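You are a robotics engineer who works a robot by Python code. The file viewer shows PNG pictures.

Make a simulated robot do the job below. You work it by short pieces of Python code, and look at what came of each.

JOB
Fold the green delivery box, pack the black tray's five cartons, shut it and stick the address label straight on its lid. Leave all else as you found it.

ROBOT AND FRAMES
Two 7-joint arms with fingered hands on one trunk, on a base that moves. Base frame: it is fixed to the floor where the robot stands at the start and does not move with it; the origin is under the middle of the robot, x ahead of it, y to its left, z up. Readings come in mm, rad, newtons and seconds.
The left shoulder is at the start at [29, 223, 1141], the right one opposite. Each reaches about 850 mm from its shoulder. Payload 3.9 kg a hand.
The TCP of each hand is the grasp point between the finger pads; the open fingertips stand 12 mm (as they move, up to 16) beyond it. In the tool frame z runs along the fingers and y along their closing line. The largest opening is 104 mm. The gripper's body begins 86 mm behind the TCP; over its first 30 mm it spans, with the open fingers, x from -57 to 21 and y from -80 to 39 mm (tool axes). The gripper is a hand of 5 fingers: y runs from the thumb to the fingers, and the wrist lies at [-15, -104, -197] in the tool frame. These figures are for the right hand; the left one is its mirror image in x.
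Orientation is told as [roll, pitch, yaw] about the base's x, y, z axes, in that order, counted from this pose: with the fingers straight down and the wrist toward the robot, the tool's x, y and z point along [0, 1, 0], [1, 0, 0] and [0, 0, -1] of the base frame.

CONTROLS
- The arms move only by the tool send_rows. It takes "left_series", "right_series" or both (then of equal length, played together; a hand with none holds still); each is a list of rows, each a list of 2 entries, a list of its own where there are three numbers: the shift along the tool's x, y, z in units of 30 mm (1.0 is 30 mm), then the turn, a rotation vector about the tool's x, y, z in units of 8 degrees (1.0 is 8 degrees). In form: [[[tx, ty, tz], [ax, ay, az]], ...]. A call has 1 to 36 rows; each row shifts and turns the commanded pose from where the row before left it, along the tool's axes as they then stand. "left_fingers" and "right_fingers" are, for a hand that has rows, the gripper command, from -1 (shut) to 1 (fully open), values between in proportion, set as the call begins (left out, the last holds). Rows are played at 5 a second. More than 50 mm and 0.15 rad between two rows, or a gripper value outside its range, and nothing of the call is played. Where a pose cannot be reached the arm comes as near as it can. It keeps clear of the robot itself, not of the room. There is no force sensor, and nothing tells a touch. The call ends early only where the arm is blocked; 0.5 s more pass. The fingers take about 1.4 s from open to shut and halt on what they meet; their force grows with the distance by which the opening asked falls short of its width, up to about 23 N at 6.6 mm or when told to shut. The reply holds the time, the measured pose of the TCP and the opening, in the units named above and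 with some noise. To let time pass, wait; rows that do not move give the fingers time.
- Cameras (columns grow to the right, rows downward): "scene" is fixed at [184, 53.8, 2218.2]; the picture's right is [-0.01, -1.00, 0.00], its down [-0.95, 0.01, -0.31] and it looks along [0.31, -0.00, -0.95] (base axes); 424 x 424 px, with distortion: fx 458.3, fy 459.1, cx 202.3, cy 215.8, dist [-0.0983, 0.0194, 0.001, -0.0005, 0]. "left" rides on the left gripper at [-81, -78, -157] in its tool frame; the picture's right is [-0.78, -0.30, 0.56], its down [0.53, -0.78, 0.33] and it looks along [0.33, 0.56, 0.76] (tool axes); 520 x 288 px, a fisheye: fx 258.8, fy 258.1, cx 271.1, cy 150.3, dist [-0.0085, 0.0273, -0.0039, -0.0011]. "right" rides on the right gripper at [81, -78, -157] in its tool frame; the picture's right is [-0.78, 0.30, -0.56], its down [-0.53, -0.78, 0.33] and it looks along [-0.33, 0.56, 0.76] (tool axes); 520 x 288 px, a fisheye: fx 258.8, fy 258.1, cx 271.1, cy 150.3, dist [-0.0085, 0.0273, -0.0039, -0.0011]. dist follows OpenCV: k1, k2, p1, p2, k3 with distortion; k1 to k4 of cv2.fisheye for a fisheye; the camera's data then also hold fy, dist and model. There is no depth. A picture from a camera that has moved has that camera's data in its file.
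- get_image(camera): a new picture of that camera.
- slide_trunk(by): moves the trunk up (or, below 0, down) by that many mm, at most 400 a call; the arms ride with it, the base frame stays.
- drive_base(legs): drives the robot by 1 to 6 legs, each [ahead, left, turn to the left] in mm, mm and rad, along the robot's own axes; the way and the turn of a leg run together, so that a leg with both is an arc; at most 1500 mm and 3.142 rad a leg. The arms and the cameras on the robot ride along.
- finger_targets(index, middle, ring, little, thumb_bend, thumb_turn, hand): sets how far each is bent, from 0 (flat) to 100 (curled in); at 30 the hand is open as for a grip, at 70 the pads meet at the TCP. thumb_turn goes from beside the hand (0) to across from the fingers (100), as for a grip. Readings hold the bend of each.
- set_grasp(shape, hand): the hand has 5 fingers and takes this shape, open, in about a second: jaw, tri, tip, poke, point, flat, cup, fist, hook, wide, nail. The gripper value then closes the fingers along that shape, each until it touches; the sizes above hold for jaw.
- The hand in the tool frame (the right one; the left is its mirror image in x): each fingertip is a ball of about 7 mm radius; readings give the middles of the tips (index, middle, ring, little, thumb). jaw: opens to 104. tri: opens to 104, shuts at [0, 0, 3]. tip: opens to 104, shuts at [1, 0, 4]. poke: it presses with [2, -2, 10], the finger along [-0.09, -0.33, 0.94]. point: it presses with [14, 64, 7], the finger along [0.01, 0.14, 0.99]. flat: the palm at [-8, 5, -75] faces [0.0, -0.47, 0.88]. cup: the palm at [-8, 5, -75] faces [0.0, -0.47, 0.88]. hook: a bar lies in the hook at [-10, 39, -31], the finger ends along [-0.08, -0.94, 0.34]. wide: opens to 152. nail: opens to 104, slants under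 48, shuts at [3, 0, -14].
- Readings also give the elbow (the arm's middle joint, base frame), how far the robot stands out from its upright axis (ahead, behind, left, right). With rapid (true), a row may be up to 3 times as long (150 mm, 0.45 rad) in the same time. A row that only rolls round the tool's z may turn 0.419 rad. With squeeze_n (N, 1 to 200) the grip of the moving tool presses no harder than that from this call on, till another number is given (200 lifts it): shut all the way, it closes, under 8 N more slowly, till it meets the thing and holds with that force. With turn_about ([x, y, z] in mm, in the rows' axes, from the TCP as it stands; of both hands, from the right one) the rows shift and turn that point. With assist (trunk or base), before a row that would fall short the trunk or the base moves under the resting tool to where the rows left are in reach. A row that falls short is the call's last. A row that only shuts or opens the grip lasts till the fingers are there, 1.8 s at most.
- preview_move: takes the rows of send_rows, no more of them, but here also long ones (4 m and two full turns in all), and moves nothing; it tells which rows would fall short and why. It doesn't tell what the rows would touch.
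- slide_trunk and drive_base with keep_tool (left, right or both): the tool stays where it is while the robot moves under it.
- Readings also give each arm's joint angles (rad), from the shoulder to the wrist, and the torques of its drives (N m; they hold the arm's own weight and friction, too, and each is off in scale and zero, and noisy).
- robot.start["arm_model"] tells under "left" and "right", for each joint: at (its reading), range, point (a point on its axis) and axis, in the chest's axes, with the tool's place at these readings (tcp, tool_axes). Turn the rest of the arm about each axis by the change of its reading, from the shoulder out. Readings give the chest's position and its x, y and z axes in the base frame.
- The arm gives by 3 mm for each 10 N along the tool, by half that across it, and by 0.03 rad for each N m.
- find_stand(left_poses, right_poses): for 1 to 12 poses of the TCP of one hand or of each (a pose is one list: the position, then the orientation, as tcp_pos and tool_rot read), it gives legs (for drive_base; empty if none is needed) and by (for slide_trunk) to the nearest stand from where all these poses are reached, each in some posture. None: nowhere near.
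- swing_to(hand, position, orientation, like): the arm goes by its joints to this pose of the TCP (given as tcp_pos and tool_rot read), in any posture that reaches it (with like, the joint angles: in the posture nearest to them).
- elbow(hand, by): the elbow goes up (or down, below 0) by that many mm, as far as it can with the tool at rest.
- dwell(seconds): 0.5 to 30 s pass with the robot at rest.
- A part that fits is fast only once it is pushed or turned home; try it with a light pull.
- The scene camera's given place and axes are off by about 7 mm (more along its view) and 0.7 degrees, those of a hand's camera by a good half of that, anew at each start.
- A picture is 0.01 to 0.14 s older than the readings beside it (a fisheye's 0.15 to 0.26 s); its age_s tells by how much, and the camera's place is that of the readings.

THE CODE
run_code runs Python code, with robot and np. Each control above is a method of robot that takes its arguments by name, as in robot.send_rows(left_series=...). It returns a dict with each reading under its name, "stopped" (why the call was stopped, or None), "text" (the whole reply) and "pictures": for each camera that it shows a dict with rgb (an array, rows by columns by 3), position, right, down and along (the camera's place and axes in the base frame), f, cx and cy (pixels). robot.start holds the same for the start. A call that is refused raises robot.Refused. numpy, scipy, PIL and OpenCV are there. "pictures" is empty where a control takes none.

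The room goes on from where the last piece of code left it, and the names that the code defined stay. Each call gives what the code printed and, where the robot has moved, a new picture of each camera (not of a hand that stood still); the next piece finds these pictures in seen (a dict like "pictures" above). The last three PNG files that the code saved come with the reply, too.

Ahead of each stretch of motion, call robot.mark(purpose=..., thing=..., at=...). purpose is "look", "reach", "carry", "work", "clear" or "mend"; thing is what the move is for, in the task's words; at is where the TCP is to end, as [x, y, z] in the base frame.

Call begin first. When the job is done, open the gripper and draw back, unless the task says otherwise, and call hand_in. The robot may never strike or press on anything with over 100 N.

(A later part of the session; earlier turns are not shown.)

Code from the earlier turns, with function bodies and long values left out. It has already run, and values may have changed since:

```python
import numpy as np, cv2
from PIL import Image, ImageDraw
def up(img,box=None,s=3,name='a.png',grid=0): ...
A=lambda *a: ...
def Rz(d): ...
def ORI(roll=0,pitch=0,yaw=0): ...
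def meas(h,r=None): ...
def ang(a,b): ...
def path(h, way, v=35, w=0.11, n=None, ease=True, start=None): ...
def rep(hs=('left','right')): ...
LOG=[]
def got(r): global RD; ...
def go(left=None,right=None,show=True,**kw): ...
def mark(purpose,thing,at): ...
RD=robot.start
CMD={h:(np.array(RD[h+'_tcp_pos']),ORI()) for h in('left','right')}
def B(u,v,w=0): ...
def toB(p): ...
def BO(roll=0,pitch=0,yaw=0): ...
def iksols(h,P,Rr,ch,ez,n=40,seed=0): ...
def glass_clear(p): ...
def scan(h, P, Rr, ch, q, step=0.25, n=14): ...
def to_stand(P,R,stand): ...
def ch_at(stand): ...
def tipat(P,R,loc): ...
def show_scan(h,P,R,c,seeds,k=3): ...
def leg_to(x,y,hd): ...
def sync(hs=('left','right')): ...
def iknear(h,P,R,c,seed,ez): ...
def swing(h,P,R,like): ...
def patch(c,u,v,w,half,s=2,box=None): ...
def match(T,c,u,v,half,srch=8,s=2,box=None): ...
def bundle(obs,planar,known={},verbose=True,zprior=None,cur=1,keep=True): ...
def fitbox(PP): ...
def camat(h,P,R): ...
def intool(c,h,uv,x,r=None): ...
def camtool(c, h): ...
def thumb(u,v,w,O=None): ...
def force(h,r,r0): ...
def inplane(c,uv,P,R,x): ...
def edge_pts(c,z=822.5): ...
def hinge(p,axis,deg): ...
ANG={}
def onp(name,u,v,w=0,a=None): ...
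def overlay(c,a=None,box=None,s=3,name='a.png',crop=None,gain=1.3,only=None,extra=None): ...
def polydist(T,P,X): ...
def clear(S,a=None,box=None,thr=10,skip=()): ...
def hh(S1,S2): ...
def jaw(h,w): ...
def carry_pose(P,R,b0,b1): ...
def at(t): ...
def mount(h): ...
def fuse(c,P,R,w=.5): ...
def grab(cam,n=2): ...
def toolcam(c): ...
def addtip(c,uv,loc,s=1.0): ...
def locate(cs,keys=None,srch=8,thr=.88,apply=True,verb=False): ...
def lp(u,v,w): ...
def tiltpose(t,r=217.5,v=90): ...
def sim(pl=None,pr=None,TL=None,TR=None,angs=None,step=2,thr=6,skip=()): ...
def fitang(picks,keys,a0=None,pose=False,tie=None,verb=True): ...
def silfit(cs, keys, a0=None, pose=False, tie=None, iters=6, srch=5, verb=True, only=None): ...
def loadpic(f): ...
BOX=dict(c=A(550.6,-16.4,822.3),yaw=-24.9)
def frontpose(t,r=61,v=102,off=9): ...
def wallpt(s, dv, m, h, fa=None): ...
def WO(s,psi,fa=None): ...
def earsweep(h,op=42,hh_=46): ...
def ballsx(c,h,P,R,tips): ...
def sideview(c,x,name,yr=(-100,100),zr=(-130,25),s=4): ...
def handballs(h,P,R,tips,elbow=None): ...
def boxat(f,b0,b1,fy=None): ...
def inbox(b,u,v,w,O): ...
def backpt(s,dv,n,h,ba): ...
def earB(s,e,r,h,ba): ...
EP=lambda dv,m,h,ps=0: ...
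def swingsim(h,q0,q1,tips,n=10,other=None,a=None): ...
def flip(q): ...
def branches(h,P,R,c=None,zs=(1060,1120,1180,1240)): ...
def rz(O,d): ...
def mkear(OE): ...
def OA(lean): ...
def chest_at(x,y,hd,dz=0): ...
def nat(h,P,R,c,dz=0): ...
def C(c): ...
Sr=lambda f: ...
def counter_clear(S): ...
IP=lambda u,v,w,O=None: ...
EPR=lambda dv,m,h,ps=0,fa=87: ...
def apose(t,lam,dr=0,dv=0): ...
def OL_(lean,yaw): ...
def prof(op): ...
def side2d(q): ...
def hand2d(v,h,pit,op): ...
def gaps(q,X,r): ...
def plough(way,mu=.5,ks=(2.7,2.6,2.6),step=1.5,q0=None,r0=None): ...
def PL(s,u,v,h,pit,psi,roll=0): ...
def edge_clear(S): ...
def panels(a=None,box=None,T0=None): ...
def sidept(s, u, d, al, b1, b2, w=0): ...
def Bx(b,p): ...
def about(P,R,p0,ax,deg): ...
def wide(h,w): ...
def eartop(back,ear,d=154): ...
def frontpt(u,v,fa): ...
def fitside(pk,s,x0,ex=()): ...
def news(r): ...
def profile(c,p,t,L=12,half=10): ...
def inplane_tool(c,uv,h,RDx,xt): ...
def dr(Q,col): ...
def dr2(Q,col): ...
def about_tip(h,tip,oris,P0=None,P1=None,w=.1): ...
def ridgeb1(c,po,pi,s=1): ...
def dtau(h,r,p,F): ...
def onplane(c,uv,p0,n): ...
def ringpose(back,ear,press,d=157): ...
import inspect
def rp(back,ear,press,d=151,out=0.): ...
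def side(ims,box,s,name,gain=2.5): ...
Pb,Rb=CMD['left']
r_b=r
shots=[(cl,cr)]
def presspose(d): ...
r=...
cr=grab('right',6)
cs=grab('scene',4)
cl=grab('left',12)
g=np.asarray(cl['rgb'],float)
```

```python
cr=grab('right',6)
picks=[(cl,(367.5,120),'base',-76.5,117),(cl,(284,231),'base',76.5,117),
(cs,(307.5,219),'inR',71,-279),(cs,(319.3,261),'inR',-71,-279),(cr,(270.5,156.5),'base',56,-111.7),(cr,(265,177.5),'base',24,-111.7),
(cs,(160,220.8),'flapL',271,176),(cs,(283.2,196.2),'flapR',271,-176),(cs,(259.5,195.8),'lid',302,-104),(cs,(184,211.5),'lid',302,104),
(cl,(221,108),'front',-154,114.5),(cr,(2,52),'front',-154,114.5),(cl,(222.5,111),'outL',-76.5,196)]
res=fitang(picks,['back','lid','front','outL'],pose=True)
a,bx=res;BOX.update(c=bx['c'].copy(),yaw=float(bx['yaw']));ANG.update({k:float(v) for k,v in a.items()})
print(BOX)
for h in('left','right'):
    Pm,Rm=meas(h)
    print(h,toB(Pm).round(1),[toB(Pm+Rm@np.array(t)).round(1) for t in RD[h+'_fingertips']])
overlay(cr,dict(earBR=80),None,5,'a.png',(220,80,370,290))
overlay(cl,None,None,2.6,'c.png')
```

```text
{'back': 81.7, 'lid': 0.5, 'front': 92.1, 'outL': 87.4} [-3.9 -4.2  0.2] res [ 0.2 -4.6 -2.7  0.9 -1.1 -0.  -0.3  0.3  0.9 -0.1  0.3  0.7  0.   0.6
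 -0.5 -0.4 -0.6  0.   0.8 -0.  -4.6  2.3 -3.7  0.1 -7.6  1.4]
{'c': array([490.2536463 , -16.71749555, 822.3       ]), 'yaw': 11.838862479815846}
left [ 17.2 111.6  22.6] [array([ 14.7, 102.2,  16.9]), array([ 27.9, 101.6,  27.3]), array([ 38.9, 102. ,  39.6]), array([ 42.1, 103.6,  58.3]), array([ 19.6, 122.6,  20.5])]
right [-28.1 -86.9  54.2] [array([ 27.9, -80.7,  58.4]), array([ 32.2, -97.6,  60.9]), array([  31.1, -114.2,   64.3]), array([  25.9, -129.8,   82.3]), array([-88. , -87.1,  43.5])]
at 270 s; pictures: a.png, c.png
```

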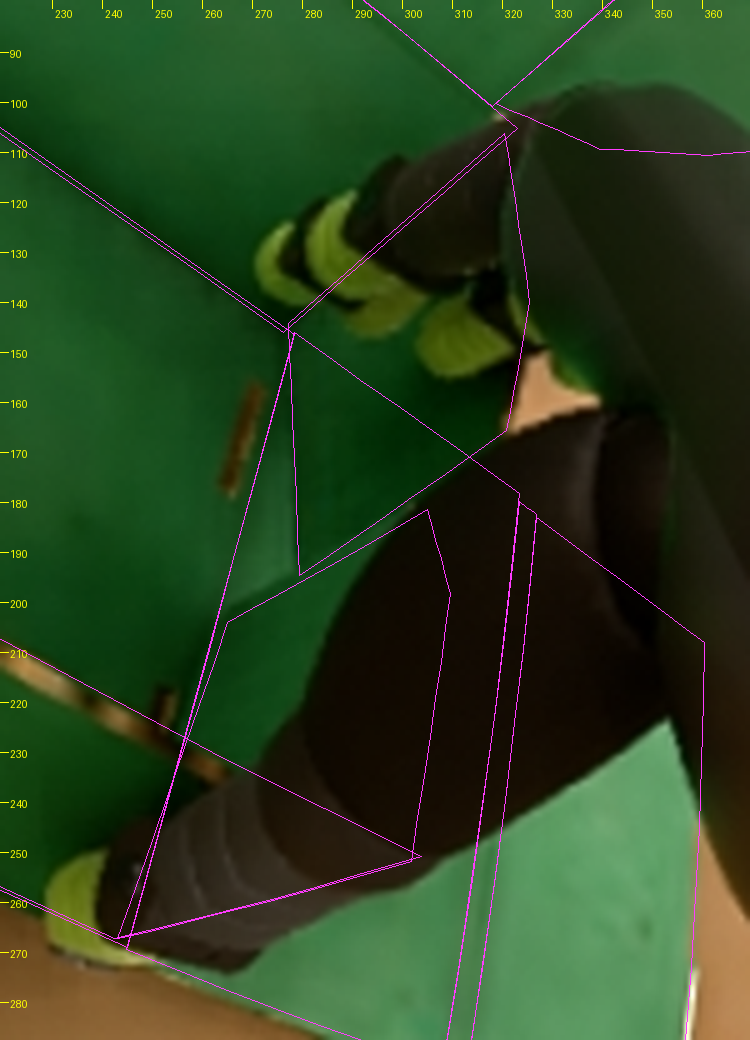

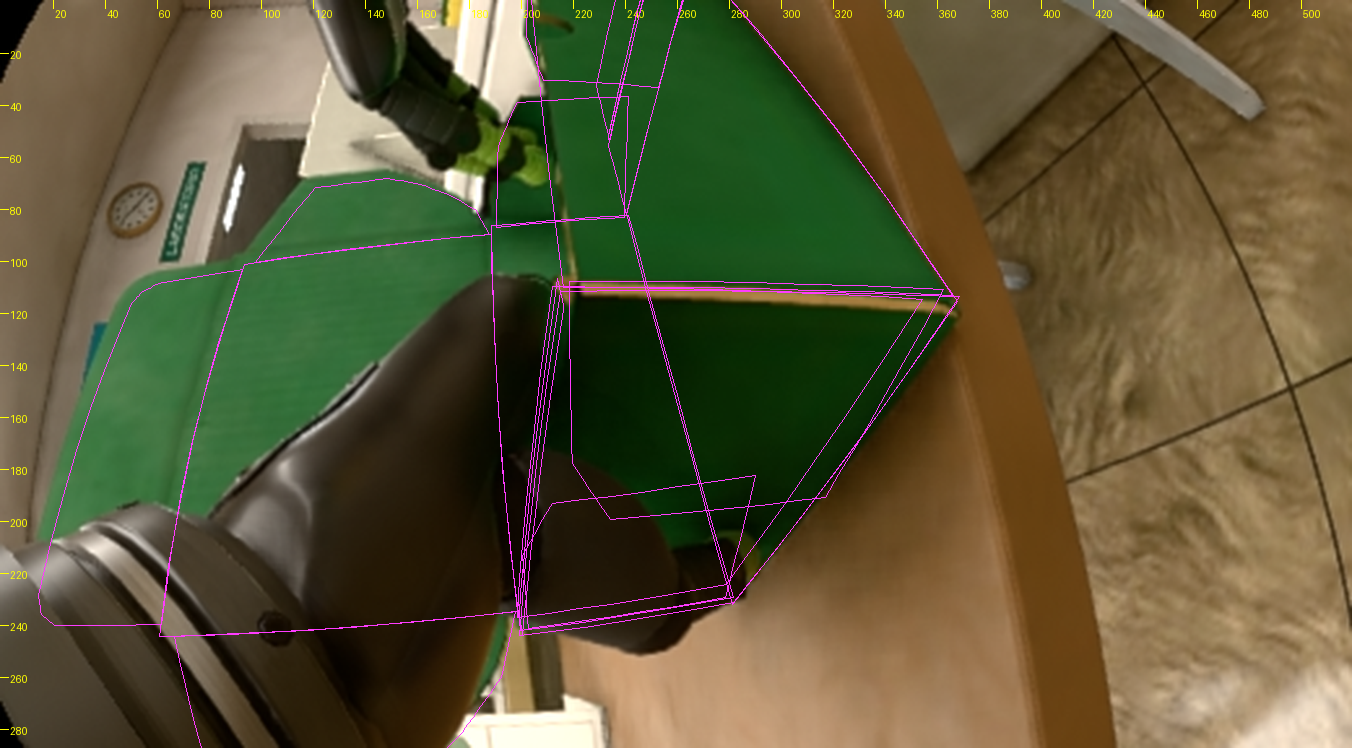

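```python
O_=BO(0,-9,-1)
Pm,Rm=meas('right')
w1=toB(Pm)+A(2,1,19)
way=[(B(*w1),O_),rp(81.7,81,-5,153,2.5),rp(82.5,81,3,153,2.5)]
w2=rp(89.5,82,5,152,2)
for P,R in way+[w2]: print(toB(P).round(1),toB(P+R@wide('right',132)[2]).round(1))
mark('mend','green delivery box',w2[0])
r=go(right=path('right',way,v=14),right_fingers=2*132/152-1,squeeze_n=23,show=False)
r=go(right=path('right',[w2],n=4),right_fingers=2*108/152-1,squeeze_n=23)
rep(('left',))
cr=grab('right',4);cs=grab('scene',4)
overlay(cr,dict(back=89,earBR=82),None,2.6,'a.png')
overlay(cs,dict(back=89,earBR=82),None,5,'b.png',(140,170,330,310))
```

```text
[-26.1 -85.9  73.2] [  45.6 -115.1   93.2]
[-22.1 -94.9  68.7] [  49.5 -124.1   88.7]
[-23.2 -94.9  60.3] [  48.4 -124.1   80.3]
[-31.4 -93.6  54.3] [  40.2 -122.8   74.3]
t 272.8 stopped None
right tcp [ 478.3 -115.6  876.9] rpy [-0.1 -8.9 11.1] err [-0.4 -0.9  0.3] [-0.1  0.   0.2] w 110.1 elbow [272.4, -294.0, 1312.6]
   q [-0.466, 1.801, -0.641, 2.211, 2.539, 0.648, -0.892] tau [4.73, 12.45, 3.75, 1.55, -0.44, 0.6, 0.15] bend [34.0, 28.0, 29.0, 27.0, 38.0, 98.0]
   tips [[6.0, 54.1, 3.9], [-11.7, 61.9, 1.2], [-26.6, 60.8, -0.7], [-43.2, 58.6, -20.4], [-0.3, -54.0, 0.9]]
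t 272.8 stopped None
left tcp [482.1  97.2 844. ] rpy [ 38.9  -3.8 -78.6] err [-2.1  1.2 -0.9] [ 0.  -0.6 -0.2] w 9.7 elbow [348.9, 488.8, 1061.1]
   q [0.909, 0.021, -1.836, 1.677, -0.045, -0.955, 0.417] tau [10.51, -2.55, 2.53, 2.76, -0.18, -0.04, -0.22] bend [70.0, 69.0, 68.0, 69.0, 67.0, 100.0]
   tips [[-4.8, 8.9, 3.6], [10.9, 10.2, 3.5], [27.2, 10.5, 0.6], [41.3, 10.1, -12.1], [2.0, -11.4, 2.0]]
at 273 s; pictures: scene, right, a.png, b.png
```

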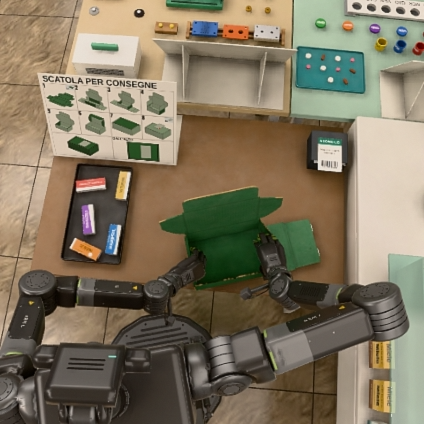

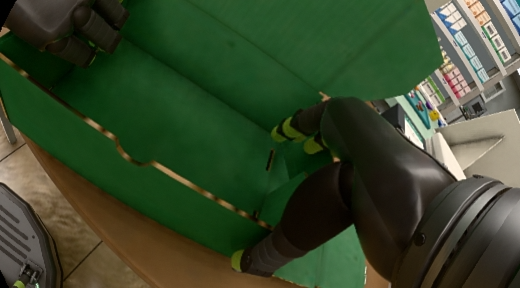

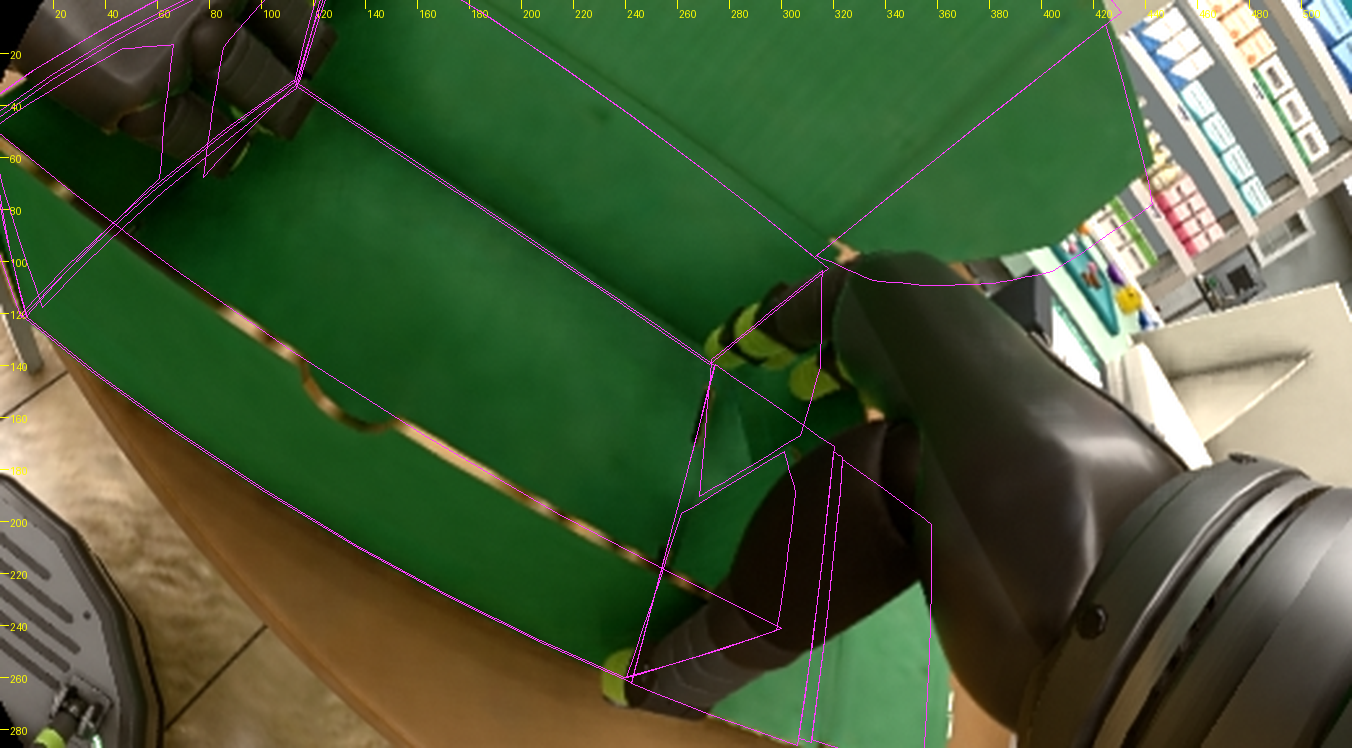

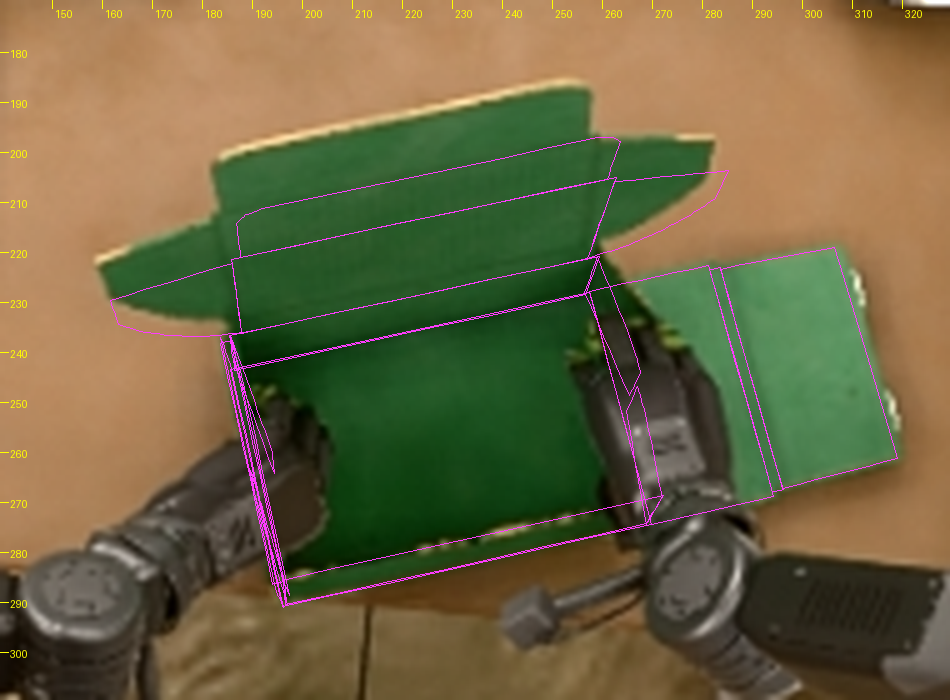

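```python
Pm,Rm=meas('right')
way=[(B(*(toB(Pm)+A(0,4,20))),O_),(B(-24,-93,82),O_)]
On=ORI(40,-3,-79.6)
pr=path('right',way,n=4)
pl=path('left',[(B(16.5,111.5,19.5),On)],n=4)
r=go(left=pl,right=pr,right_fingers=2*132/152-1,left_fingers=-1,squeeze_n=6)
cr=grab('right',6);cs=grab('scene',4);cl=grab('left',6)
overlay(cr,dict(earBR=78),None,2.6,'a.png')
overlay(cs,dict(earBR=78),None,5,'b.png',(140,170,330,310))
up(cr['rgb'],(220,80,370,290),5,'c.png',10)
```

```text
t 274.2 stopped None
left tcp [481.9  95.  844.5] rpy [ 40.2  -3.4 -80. ] err [-1.6 -0.8  2.7] [-0.4 -0.2 -0.4] w 9.3 elbow [351.0, 486.5, 1062.6]
   q [0.911, 0.017, -1.845, 1.674, -0.058, -0.948, 0.405] tau [8.55, -0.99, 1.26, 2.09, 0.35, 0.0, -0.42] bend [69.0, 68.0, 68.0, 69.0, 67.0, 100.0]
   tips [[-5.9, 9.9, 3.0], [10.9, 10.2, 3.5], [27.2, 10.5, 0.6], [41.3, 10.1, -12.1], [2.0, -11.4, 2.0]]
right tcp [ 483.9 -112.5  904.7] rpy [-0.1 -8.9 11.1] err [-1.9  0.2  0.4] [-0.1  0.   0.2] w 131.3 elbow [285.4, -282.2, 1348.6]
   q [-0.419, 1.909, -0.66, 2.264, 2.569, 0.642, -0.831] tau [5.85, 12.54, 3.62, 1.15, -0.48, 0.5, 0.14] bend [22.0, 22.0, 20.0, 16.0, 0.0, 100.0]
   tips [[5.7, 73.8, -5.9], [-10.5, 72.7, -5.6], [-27.1, 73.8, -8.0], [-43.1, 67.1, -26.7], [1.0, -73.1, -7.1]]
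at 274 s; pictures: scene, right, a.png, b.png, c.png
```

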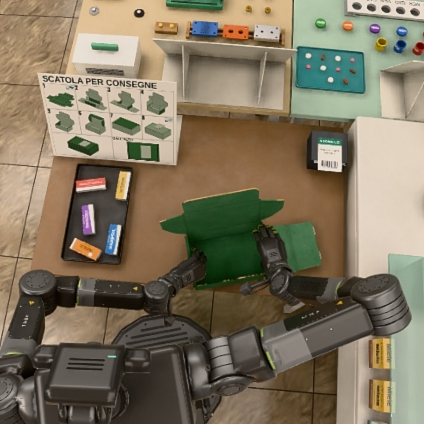

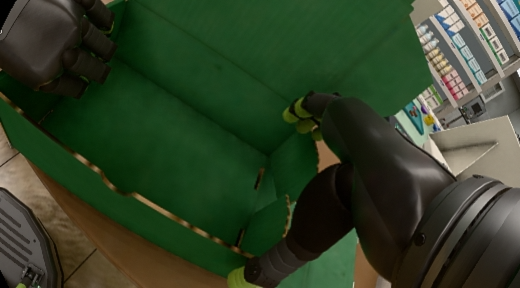

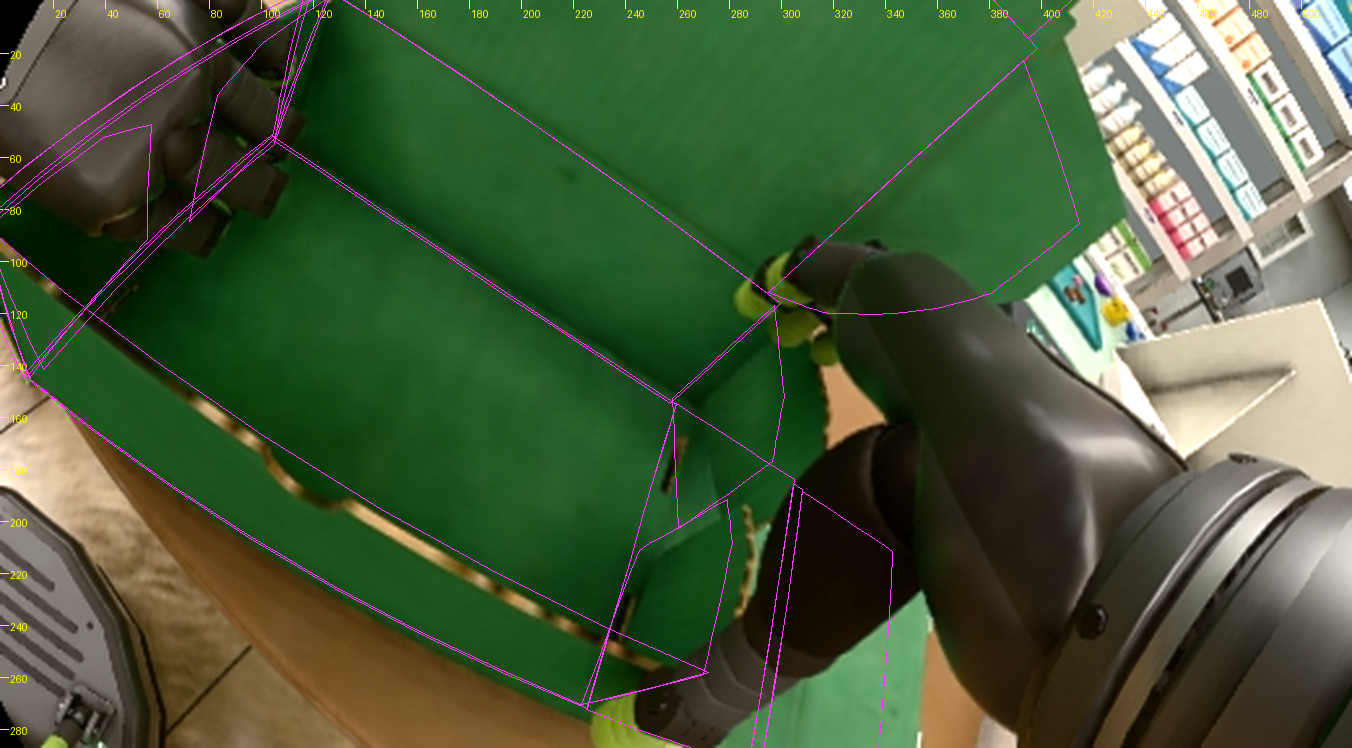

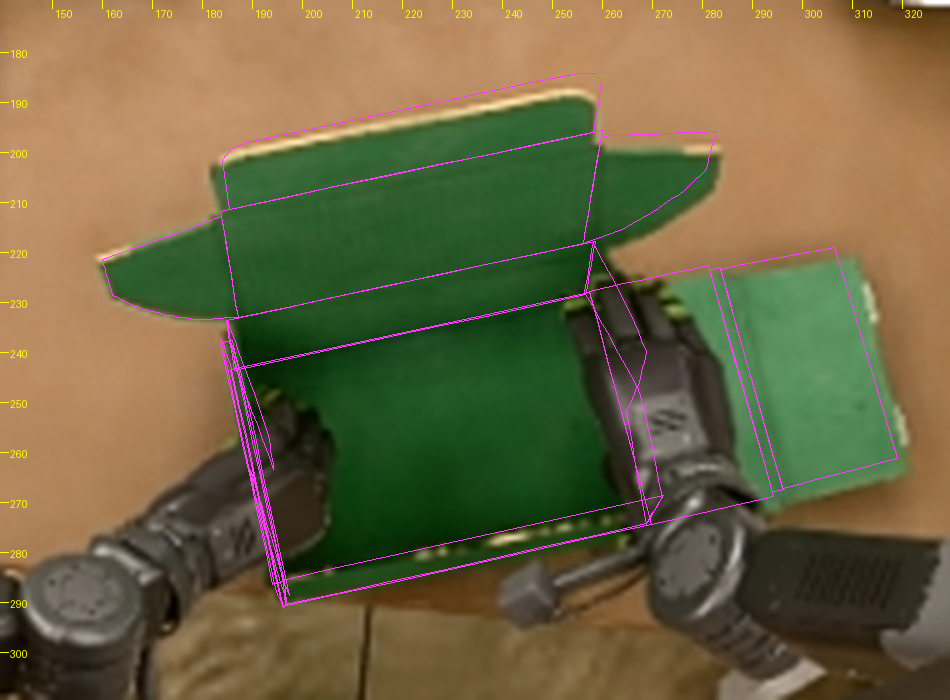

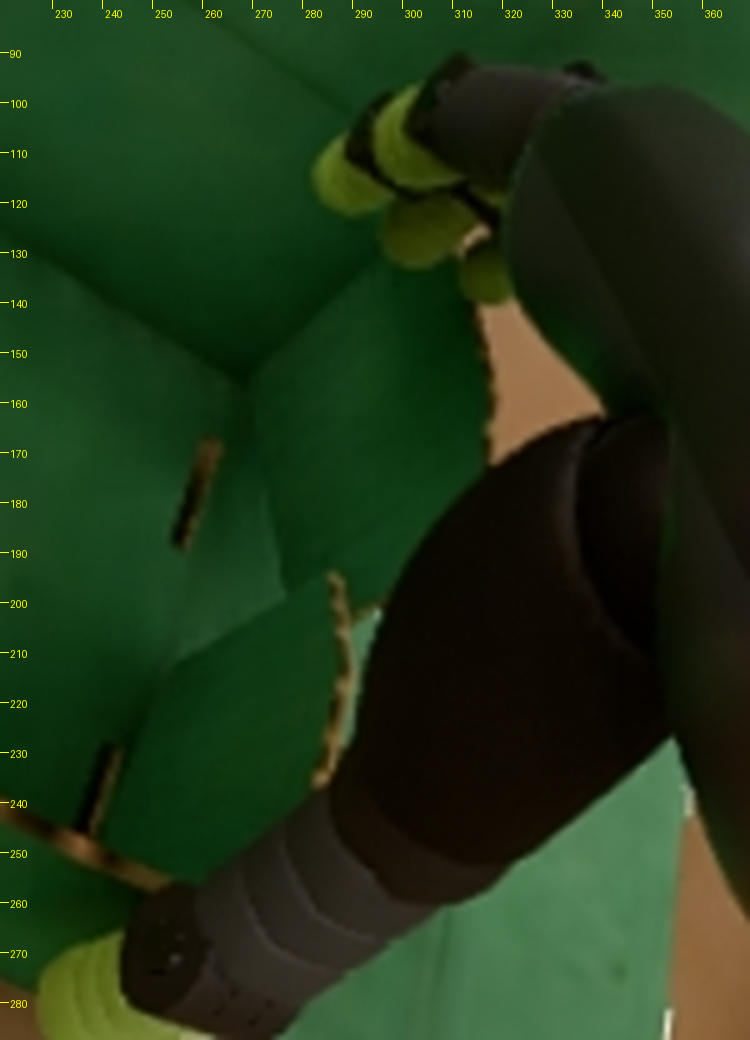

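```python
up(cl['rgb'],None,2.6,'a.png',20)
picks=[(cr,(262,168),'base',56,-111),(cr,(255.5,188.5),'base',24,-111),(cr,(242,229),'base',-24,-111),(cr,(269,156),'base',76.5,-114.5),
(cr,(277.5,198),'earBR',79,-187),(cr,(286,194),'earFR',-138,-187),(cr,(254,213),'earFR',-79,-187),(cr,(10,145),'base',-76.5,117),(cr,(107,52),'base',76.5,112),
(cs,(159,221),'flapL',271,176),(cs,(283.6,199),'flapR',271,-176),(cs,(259.3,198.5),'lid',302,-104),(cs,(183,212),'lid',302,104)]
res=fitang(picks,['back','lid','front','earBR','earFR','tipL'],pose=True)
overlay(cr,res[0],res[1],2.6,'b.png')
side([grab('right',12)],(20,85,80,135),14,'c.png',3.5)
```

```text
{'back': 69.4, 'lid': 20.4, 'front': 88.3, 'earBR': 79.3, 'earFR': 87.9, 'tipL': 3.9} [-4.6 -4.1 -2.2] res [-0.7 -0.4 -1.4  1.2 -0.5 -0.7 -1.2  0.4 -0.1  0.1  1.4 -0.8 -0.8 -0.3
 -0.6 -0.2  4.   4.5 -0.6  0.3 -0.9 -1.6 -1.5  0.2 -0.4  1.4]
at 274 s; pictures: a.png, b.png, c.png
```

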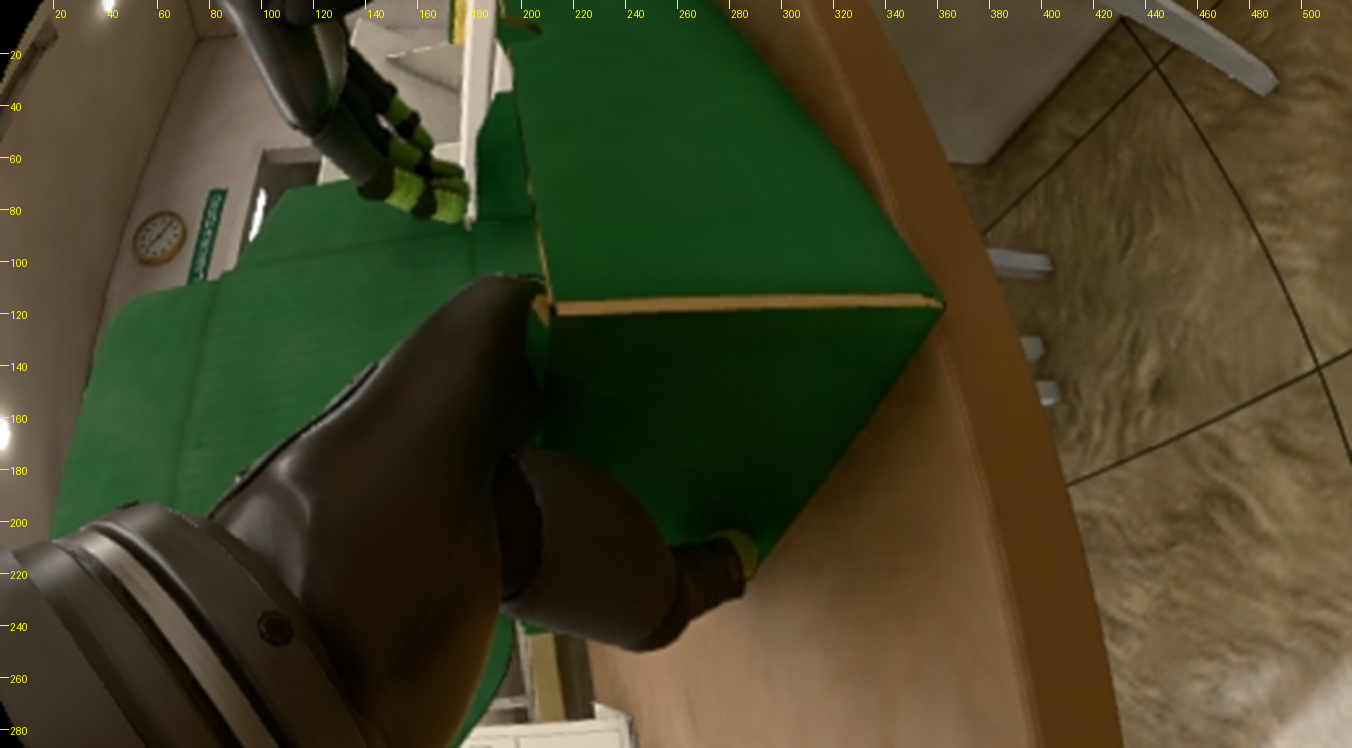

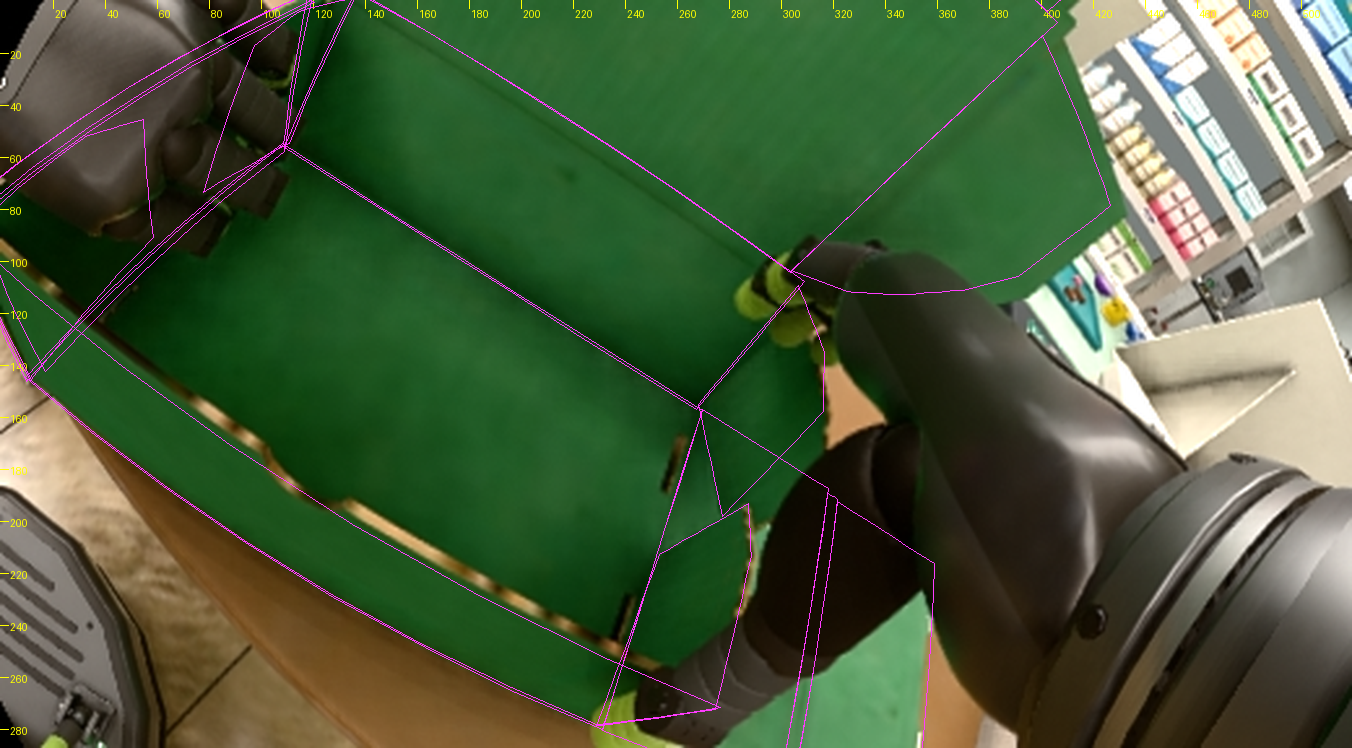

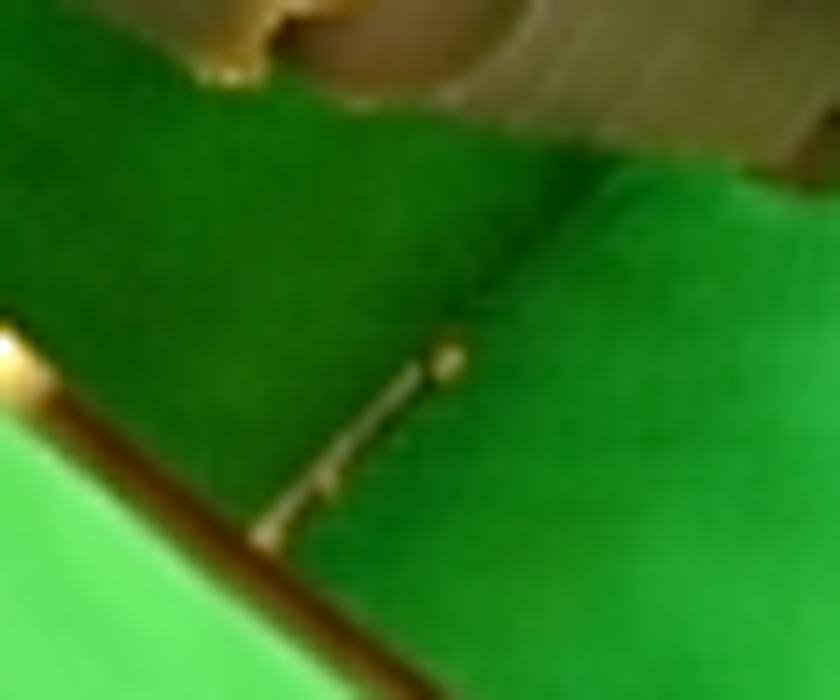

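```python
T1=grab('right',12);L1=grab('left',8)
mark('work','green delivery box',CMD['left'][0])
r=robot.finger_targets(index=60,middle=60,ring=60,little=58,hand='left');got(r);rep(('left',))
T2=grab('right',12);L2=grab('left',8)
side([T1,T2],(20,70,110,140),8,'a.png',3.5)
side([L1,L2],(190,100,230,135),16,'b.png',1.6)
up(T2['rgb'],None,2.6,'c.png',20)
```

```text
t 275.4 stopped None
left tcp [482.8  95.9 845.3] rpy [ 40.1  -3.4 -79.5] err [-0.7  0.1  3.5] [-0.4 -0.2  0.1] w 12.2 elbow [351.5, 486.7, 1058.6]
   q [0.911, 0.016, -1.843, 1.672, -0.054, -0.951, 0.407] tau [7.96, -2.46, -0.25, 1.87, 0.36, 0.03, -0.37] bend [63.0, 62.0, 63.0, 63.0, 66.0, 100.0]
   tips [[-5.2, 16.9, 3.0], [11.3, 18.1, 3.5], [26.4, 17.5, -0.1], [39.6, 19.0, -12.4], [3.1, -8.9, 2.1]]
at 275 s; pictures: scene, a.png, b.png, c.png
```

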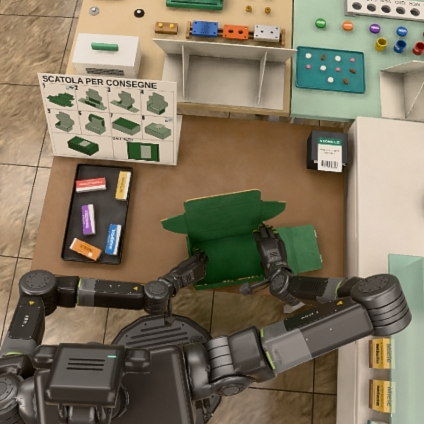

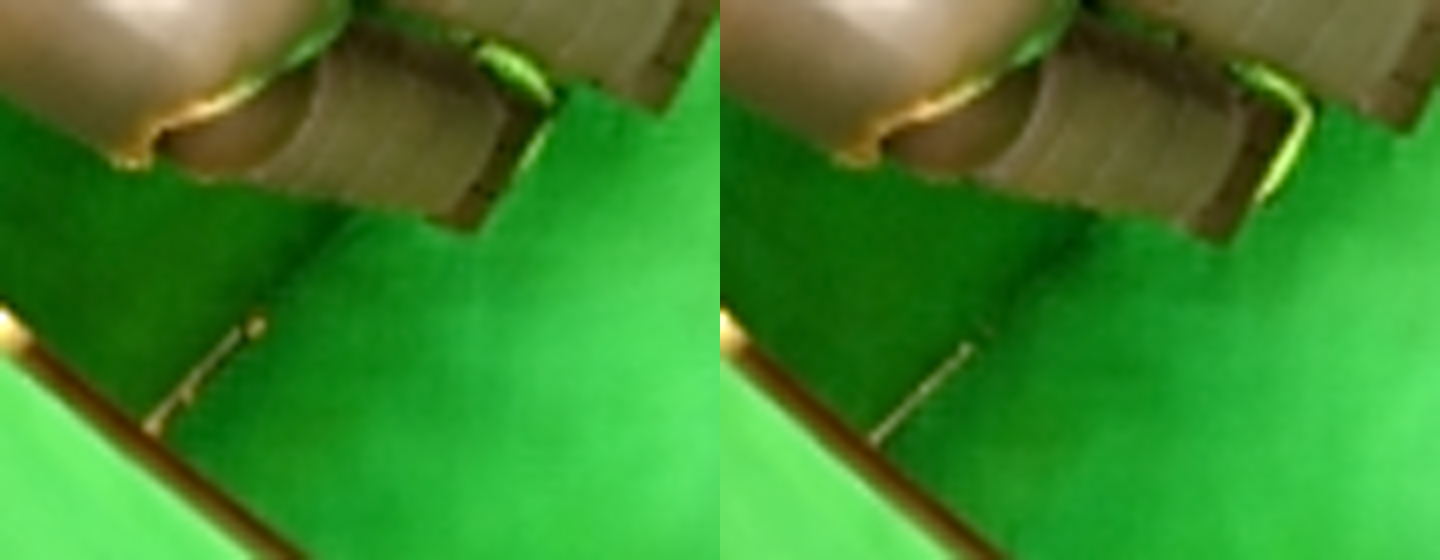

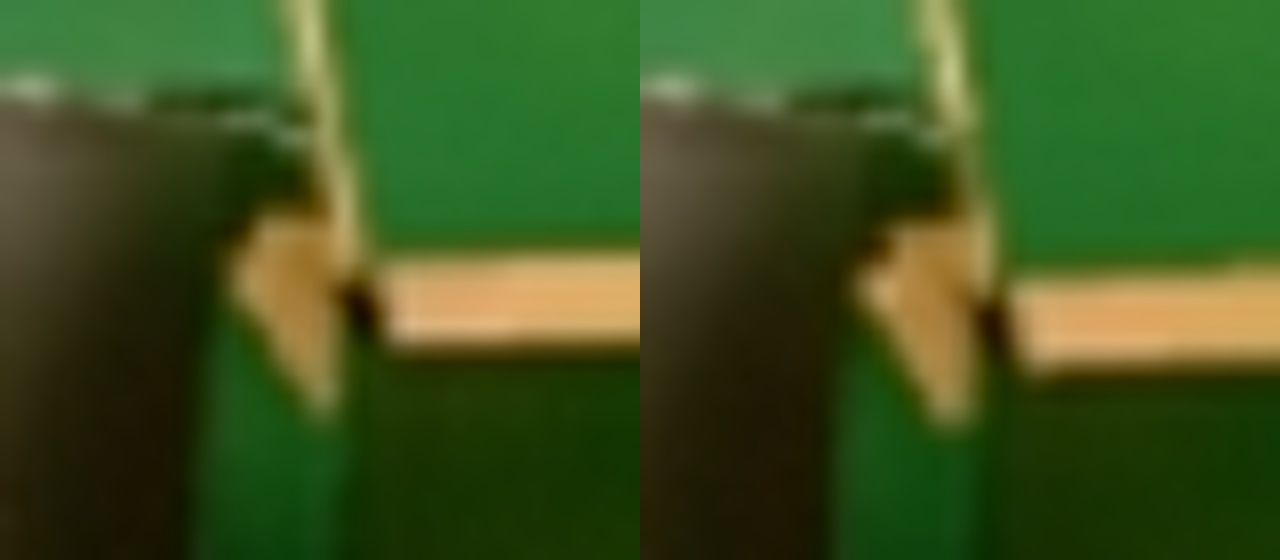

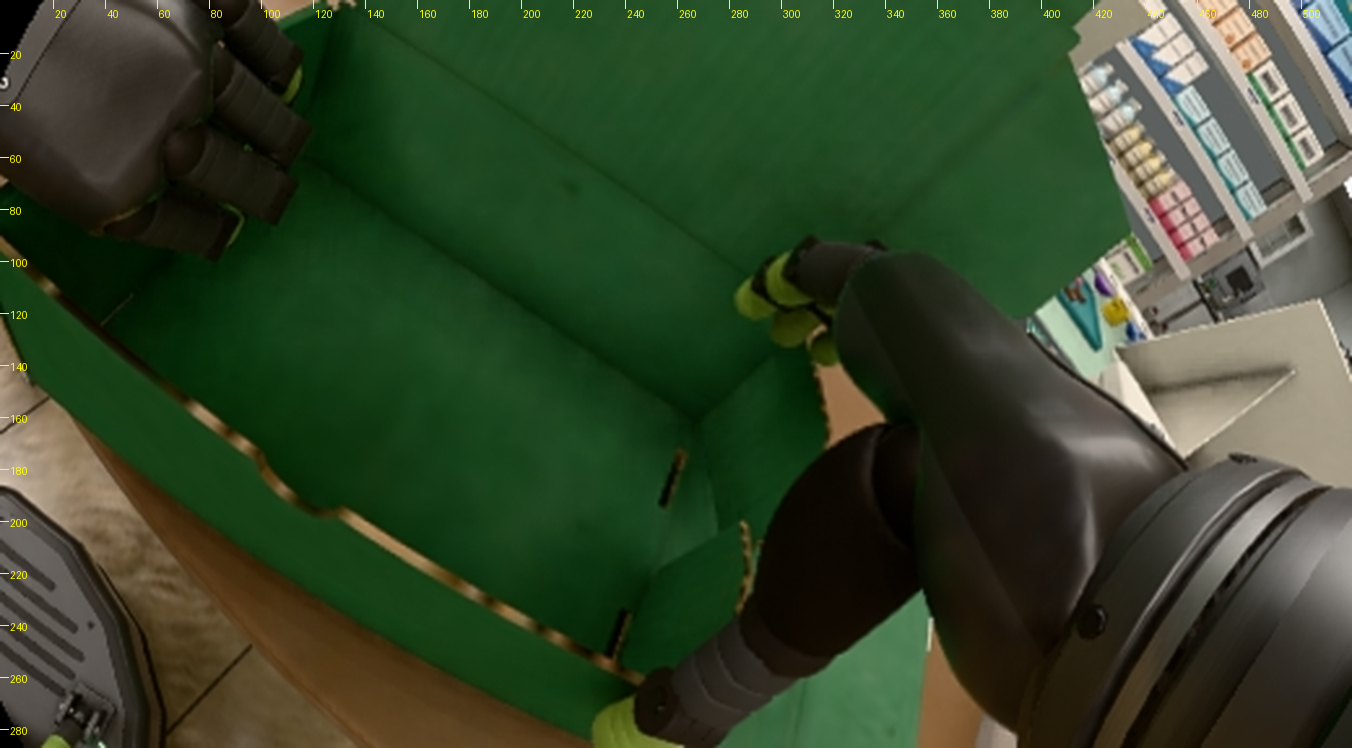

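```python
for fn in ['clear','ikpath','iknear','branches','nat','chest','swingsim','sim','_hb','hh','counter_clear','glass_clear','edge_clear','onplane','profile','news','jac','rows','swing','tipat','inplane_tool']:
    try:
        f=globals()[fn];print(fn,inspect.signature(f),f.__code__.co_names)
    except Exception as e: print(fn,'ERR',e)
Pm,Rm=meas('right')
S=handballs('right',Pm,Rm,RD['right_fingertips'],RD['right_elbow'])
print([(s[0],(Rm.T@(s[1]-Pm)).round(0).tolist(),s[2]) for s in S])
print(clear(S))
print(iknear.__doc__)
```

```text
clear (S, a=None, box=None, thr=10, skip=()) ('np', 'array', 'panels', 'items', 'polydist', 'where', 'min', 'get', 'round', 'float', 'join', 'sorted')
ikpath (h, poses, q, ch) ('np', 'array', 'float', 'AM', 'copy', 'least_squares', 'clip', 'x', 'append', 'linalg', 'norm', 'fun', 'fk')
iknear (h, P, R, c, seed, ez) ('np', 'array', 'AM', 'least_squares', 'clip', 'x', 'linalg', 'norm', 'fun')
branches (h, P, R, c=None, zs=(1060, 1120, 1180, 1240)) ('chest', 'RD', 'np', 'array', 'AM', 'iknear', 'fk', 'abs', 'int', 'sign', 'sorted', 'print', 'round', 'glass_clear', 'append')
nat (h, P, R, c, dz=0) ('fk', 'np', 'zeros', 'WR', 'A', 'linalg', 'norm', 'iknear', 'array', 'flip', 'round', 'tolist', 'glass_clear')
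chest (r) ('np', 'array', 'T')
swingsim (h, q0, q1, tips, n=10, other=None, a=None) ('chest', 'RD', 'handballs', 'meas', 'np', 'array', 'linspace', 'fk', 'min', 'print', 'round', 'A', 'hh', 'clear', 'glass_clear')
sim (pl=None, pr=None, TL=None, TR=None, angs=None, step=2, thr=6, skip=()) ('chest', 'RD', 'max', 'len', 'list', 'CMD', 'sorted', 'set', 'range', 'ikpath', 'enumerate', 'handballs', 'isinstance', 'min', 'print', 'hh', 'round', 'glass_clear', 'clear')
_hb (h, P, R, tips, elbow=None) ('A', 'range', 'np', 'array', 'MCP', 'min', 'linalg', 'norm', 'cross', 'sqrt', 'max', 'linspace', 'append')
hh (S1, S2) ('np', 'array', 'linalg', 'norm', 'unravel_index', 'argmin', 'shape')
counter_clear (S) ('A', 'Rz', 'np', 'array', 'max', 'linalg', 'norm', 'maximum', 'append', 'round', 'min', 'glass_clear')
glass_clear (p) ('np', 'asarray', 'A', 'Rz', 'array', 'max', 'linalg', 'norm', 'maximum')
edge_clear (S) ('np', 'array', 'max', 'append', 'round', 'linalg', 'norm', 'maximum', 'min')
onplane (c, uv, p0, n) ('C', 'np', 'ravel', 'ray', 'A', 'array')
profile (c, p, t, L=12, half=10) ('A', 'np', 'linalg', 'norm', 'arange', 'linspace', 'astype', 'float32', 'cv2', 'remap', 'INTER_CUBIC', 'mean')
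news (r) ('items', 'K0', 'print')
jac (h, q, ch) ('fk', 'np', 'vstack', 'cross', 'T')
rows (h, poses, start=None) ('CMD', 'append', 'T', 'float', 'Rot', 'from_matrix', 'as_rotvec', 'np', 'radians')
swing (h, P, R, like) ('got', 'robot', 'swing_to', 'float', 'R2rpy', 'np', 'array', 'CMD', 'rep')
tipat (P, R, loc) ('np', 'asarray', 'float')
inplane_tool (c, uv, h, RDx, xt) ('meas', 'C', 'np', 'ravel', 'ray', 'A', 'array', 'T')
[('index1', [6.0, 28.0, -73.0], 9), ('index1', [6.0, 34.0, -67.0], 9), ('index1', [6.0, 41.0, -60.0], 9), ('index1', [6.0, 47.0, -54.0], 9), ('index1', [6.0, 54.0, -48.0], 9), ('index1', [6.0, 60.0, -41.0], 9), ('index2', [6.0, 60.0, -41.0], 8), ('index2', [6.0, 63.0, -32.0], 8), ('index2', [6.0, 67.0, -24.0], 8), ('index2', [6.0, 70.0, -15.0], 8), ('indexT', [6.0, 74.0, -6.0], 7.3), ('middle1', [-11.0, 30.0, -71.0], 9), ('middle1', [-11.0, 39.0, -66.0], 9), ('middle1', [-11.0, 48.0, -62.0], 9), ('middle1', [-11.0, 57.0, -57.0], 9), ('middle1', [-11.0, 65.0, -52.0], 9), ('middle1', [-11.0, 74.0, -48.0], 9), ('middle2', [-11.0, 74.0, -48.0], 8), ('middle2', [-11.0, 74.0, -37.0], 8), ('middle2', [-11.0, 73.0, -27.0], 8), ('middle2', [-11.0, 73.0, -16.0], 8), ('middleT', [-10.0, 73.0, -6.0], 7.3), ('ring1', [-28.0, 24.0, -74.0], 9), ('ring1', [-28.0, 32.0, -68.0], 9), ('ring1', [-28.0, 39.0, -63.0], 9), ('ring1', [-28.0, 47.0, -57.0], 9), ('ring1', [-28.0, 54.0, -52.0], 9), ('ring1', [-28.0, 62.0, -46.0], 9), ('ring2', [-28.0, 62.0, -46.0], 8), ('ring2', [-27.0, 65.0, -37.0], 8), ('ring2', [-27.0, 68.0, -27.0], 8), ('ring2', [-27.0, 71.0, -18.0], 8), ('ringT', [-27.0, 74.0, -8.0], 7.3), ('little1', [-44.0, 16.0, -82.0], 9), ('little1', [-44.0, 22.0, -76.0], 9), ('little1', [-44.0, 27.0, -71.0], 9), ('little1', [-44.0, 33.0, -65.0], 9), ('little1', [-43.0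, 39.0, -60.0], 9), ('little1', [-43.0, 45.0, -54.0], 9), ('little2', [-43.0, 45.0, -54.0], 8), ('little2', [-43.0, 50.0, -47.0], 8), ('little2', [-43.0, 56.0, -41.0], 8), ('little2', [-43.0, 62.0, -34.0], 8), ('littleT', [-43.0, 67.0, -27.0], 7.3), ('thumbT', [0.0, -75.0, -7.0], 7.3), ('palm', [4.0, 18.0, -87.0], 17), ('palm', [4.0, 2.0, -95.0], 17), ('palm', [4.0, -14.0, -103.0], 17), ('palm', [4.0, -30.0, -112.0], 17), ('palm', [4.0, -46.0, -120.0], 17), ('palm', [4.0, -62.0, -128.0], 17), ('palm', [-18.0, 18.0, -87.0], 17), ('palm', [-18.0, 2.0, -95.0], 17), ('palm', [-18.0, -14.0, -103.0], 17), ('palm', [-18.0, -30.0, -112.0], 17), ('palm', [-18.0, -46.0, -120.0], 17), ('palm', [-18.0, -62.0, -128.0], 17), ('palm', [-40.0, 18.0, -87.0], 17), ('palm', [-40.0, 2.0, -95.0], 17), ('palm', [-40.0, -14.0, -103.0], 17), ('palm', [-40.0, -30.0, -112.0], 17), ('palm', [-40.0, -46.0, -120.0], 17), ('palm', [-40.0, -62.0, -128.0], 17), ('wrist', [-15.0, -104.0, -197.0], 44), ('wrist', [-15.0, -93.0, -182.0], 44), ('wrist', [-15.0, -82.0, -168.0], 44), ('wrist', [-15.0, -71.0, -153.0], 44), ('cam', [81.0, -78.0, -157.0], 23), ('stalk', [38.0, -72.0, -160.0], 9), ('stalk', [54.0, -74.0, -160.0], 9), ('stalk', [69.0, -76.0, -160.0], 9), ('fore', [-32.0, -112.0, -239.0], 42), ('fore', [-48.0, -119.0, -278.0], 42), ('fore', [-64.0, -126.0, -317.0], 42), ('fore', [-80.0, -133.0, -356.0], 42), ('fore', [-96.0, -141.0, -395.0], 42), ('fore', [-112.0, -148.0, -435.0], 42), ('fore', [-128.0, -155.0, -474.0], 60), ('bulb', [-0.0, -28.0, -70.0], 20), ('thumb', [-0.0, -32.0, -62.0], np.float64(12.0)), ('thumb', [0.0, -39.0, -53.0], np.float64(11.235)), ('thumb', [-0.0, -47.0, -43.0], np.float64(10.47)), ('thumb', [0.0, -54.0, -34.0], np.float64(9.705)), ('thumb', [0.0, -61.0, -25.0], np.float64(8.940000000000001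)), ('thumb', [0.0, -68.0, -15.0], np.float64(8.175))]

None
at 275 s; pictures: none, as the robot has not moved
```

```python
for i,rr in enumerate(LOG):
    if rr['time']>150:
        p=rr.get('pictures') or {}
        print(i,rr['time'],rr['left_width'],list(p.keys()),end=' | ')
print()
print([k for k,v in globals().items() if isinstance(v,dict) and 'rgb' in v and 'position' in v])
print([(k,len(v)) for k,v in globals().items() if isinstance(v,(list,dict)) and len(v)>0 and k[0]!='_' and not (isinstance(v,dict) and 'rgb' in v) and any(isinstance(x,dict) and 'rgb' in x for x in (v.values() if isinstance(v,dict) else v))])
```

```text
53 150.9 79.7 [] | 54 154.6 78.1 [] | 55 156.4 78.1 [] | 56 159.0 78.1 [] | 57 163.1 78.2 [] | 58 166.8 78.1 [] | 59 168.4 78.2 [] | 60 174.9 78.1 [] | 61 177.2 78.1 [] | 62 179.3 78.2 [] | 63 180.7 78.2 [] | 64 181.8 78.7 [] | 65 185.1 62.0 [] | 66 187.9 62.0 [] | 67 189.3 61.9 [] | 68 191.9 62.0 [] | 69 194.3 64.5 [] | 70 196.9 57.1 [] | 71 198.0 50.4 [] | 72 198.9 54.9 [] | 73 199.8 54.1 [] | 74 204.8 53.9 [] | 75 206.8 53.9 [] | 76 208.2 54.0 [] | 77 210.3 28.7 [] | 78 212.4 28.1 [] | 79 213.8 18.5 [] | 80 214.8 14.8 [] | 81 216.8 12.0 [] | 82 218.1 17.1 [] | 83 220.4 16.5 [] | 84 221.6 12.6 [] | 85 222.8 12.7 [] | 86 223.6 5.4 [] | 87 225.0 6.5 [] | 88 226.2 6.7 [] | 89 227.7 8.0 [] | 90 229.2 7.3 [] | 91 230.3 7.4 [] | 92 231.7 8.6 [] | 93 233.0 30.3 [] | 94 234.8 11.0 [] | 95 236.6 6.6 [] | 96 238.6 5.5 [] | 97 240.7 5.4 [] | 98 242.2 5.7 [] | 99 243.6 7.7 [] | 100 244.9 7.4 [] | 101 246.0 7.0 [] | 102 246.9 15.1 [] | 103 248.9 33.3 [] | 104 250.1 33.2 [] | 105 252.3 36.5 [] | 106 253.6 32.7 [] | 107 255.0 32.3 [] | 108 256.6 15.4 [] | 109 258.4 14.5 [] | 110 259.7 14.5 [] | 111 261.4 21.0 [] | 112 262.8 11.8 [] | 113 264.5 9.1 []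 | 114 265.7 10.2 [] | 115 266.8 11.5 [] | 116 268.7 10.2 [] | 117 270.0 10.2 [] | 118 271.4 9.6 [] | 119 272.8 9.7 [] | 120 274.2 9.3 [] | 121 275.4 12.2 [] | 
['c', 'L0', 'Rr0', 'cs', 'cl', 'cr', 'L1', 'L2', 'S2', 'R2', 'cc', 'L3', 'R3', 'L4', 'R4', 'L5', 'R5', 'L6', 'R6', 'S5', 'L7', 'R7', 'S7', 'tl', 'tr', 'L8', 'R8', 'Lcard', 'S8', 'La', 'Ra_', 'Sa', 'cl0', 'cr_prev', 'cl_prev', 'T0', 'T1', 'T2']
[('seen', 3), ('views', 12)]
at 275 s; pictures: none, as the robot has not moved
```

```python
def when(c):
    h=c.get('name');t=c.get('tcp')
    if t is None: return None
    p=t[0] if isinstance(t,tuple) else np.ravel(t)[:3]
    d=[np.linalg.norm(np.array(rr[h+'_tcp_pos'])-p)+np.abs(np.array(rr[h+'_fingertips'])-np.array(c['tips'])).sum()*.1 for rr in LOG]
    i=int(np.argmin(d));return (LOG[i]['time'],LOG[i]['left_width'],round(d[i],1))
nm=['c','L0','Rr0','R2','cc','L3','R3','L4','R4','L5','R5','L6','R6','L7','R7','tl','tr','L8','R8','La','Ra_','cl0','cr_prev','cl_prev']
for k in nm:
    c_=globals()[k];print(k,c_.get('name'),when(c_))
from PIL import Image,ImageDraw
def sheet(names,name,s=1.0,cols=3):
    ims=[]
    for k in names:
        im=Image.fromarray(np.clip(np.asarray(globals()[k]['rgb'],float)*1.3,0,255).astype(np.uint8));ImageDraw.Draw(im).text((5,5),k+' '+str(when(globals()[k])),fill='yellow');ims.append(np.asarray(im))
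    while len(ims)%cols: ims.append(np.zeros_like(ims[0]))
    Image.fromarray(np.vstack([np.hstack(ims[i:i+cols]) for i in range(0,len(ims),cols)])).save(name)
sheet([k for k in nm if globals()[k].get('name')=='left'],'a.png')
sheet([k for k in nm if globals()[k].get('name')=='right'],'b.png')
```

```text
c right (256.6, 15.4, np.float64(0.0))
Traceback (most recent call last):
  File "code220", line 9, in <module>
    c_=globals()[k];print(k,c_.get('name'),when(c_))
                                           ~~~~^^^^
  File "code220", line 5, in when
    d=[np.linalg.norm(np.array(rr[h+'_tcp_pos'])-p)+np.abs(np.array(rr[h+'_fingertips'])-np.array(c['tips'])).sum()*.1 for rr in LOG]
                                                                                                  ~^^^^^^^^
KeyError: 'tips'
at 275 s; pictures: none, as the robot has not moved
```

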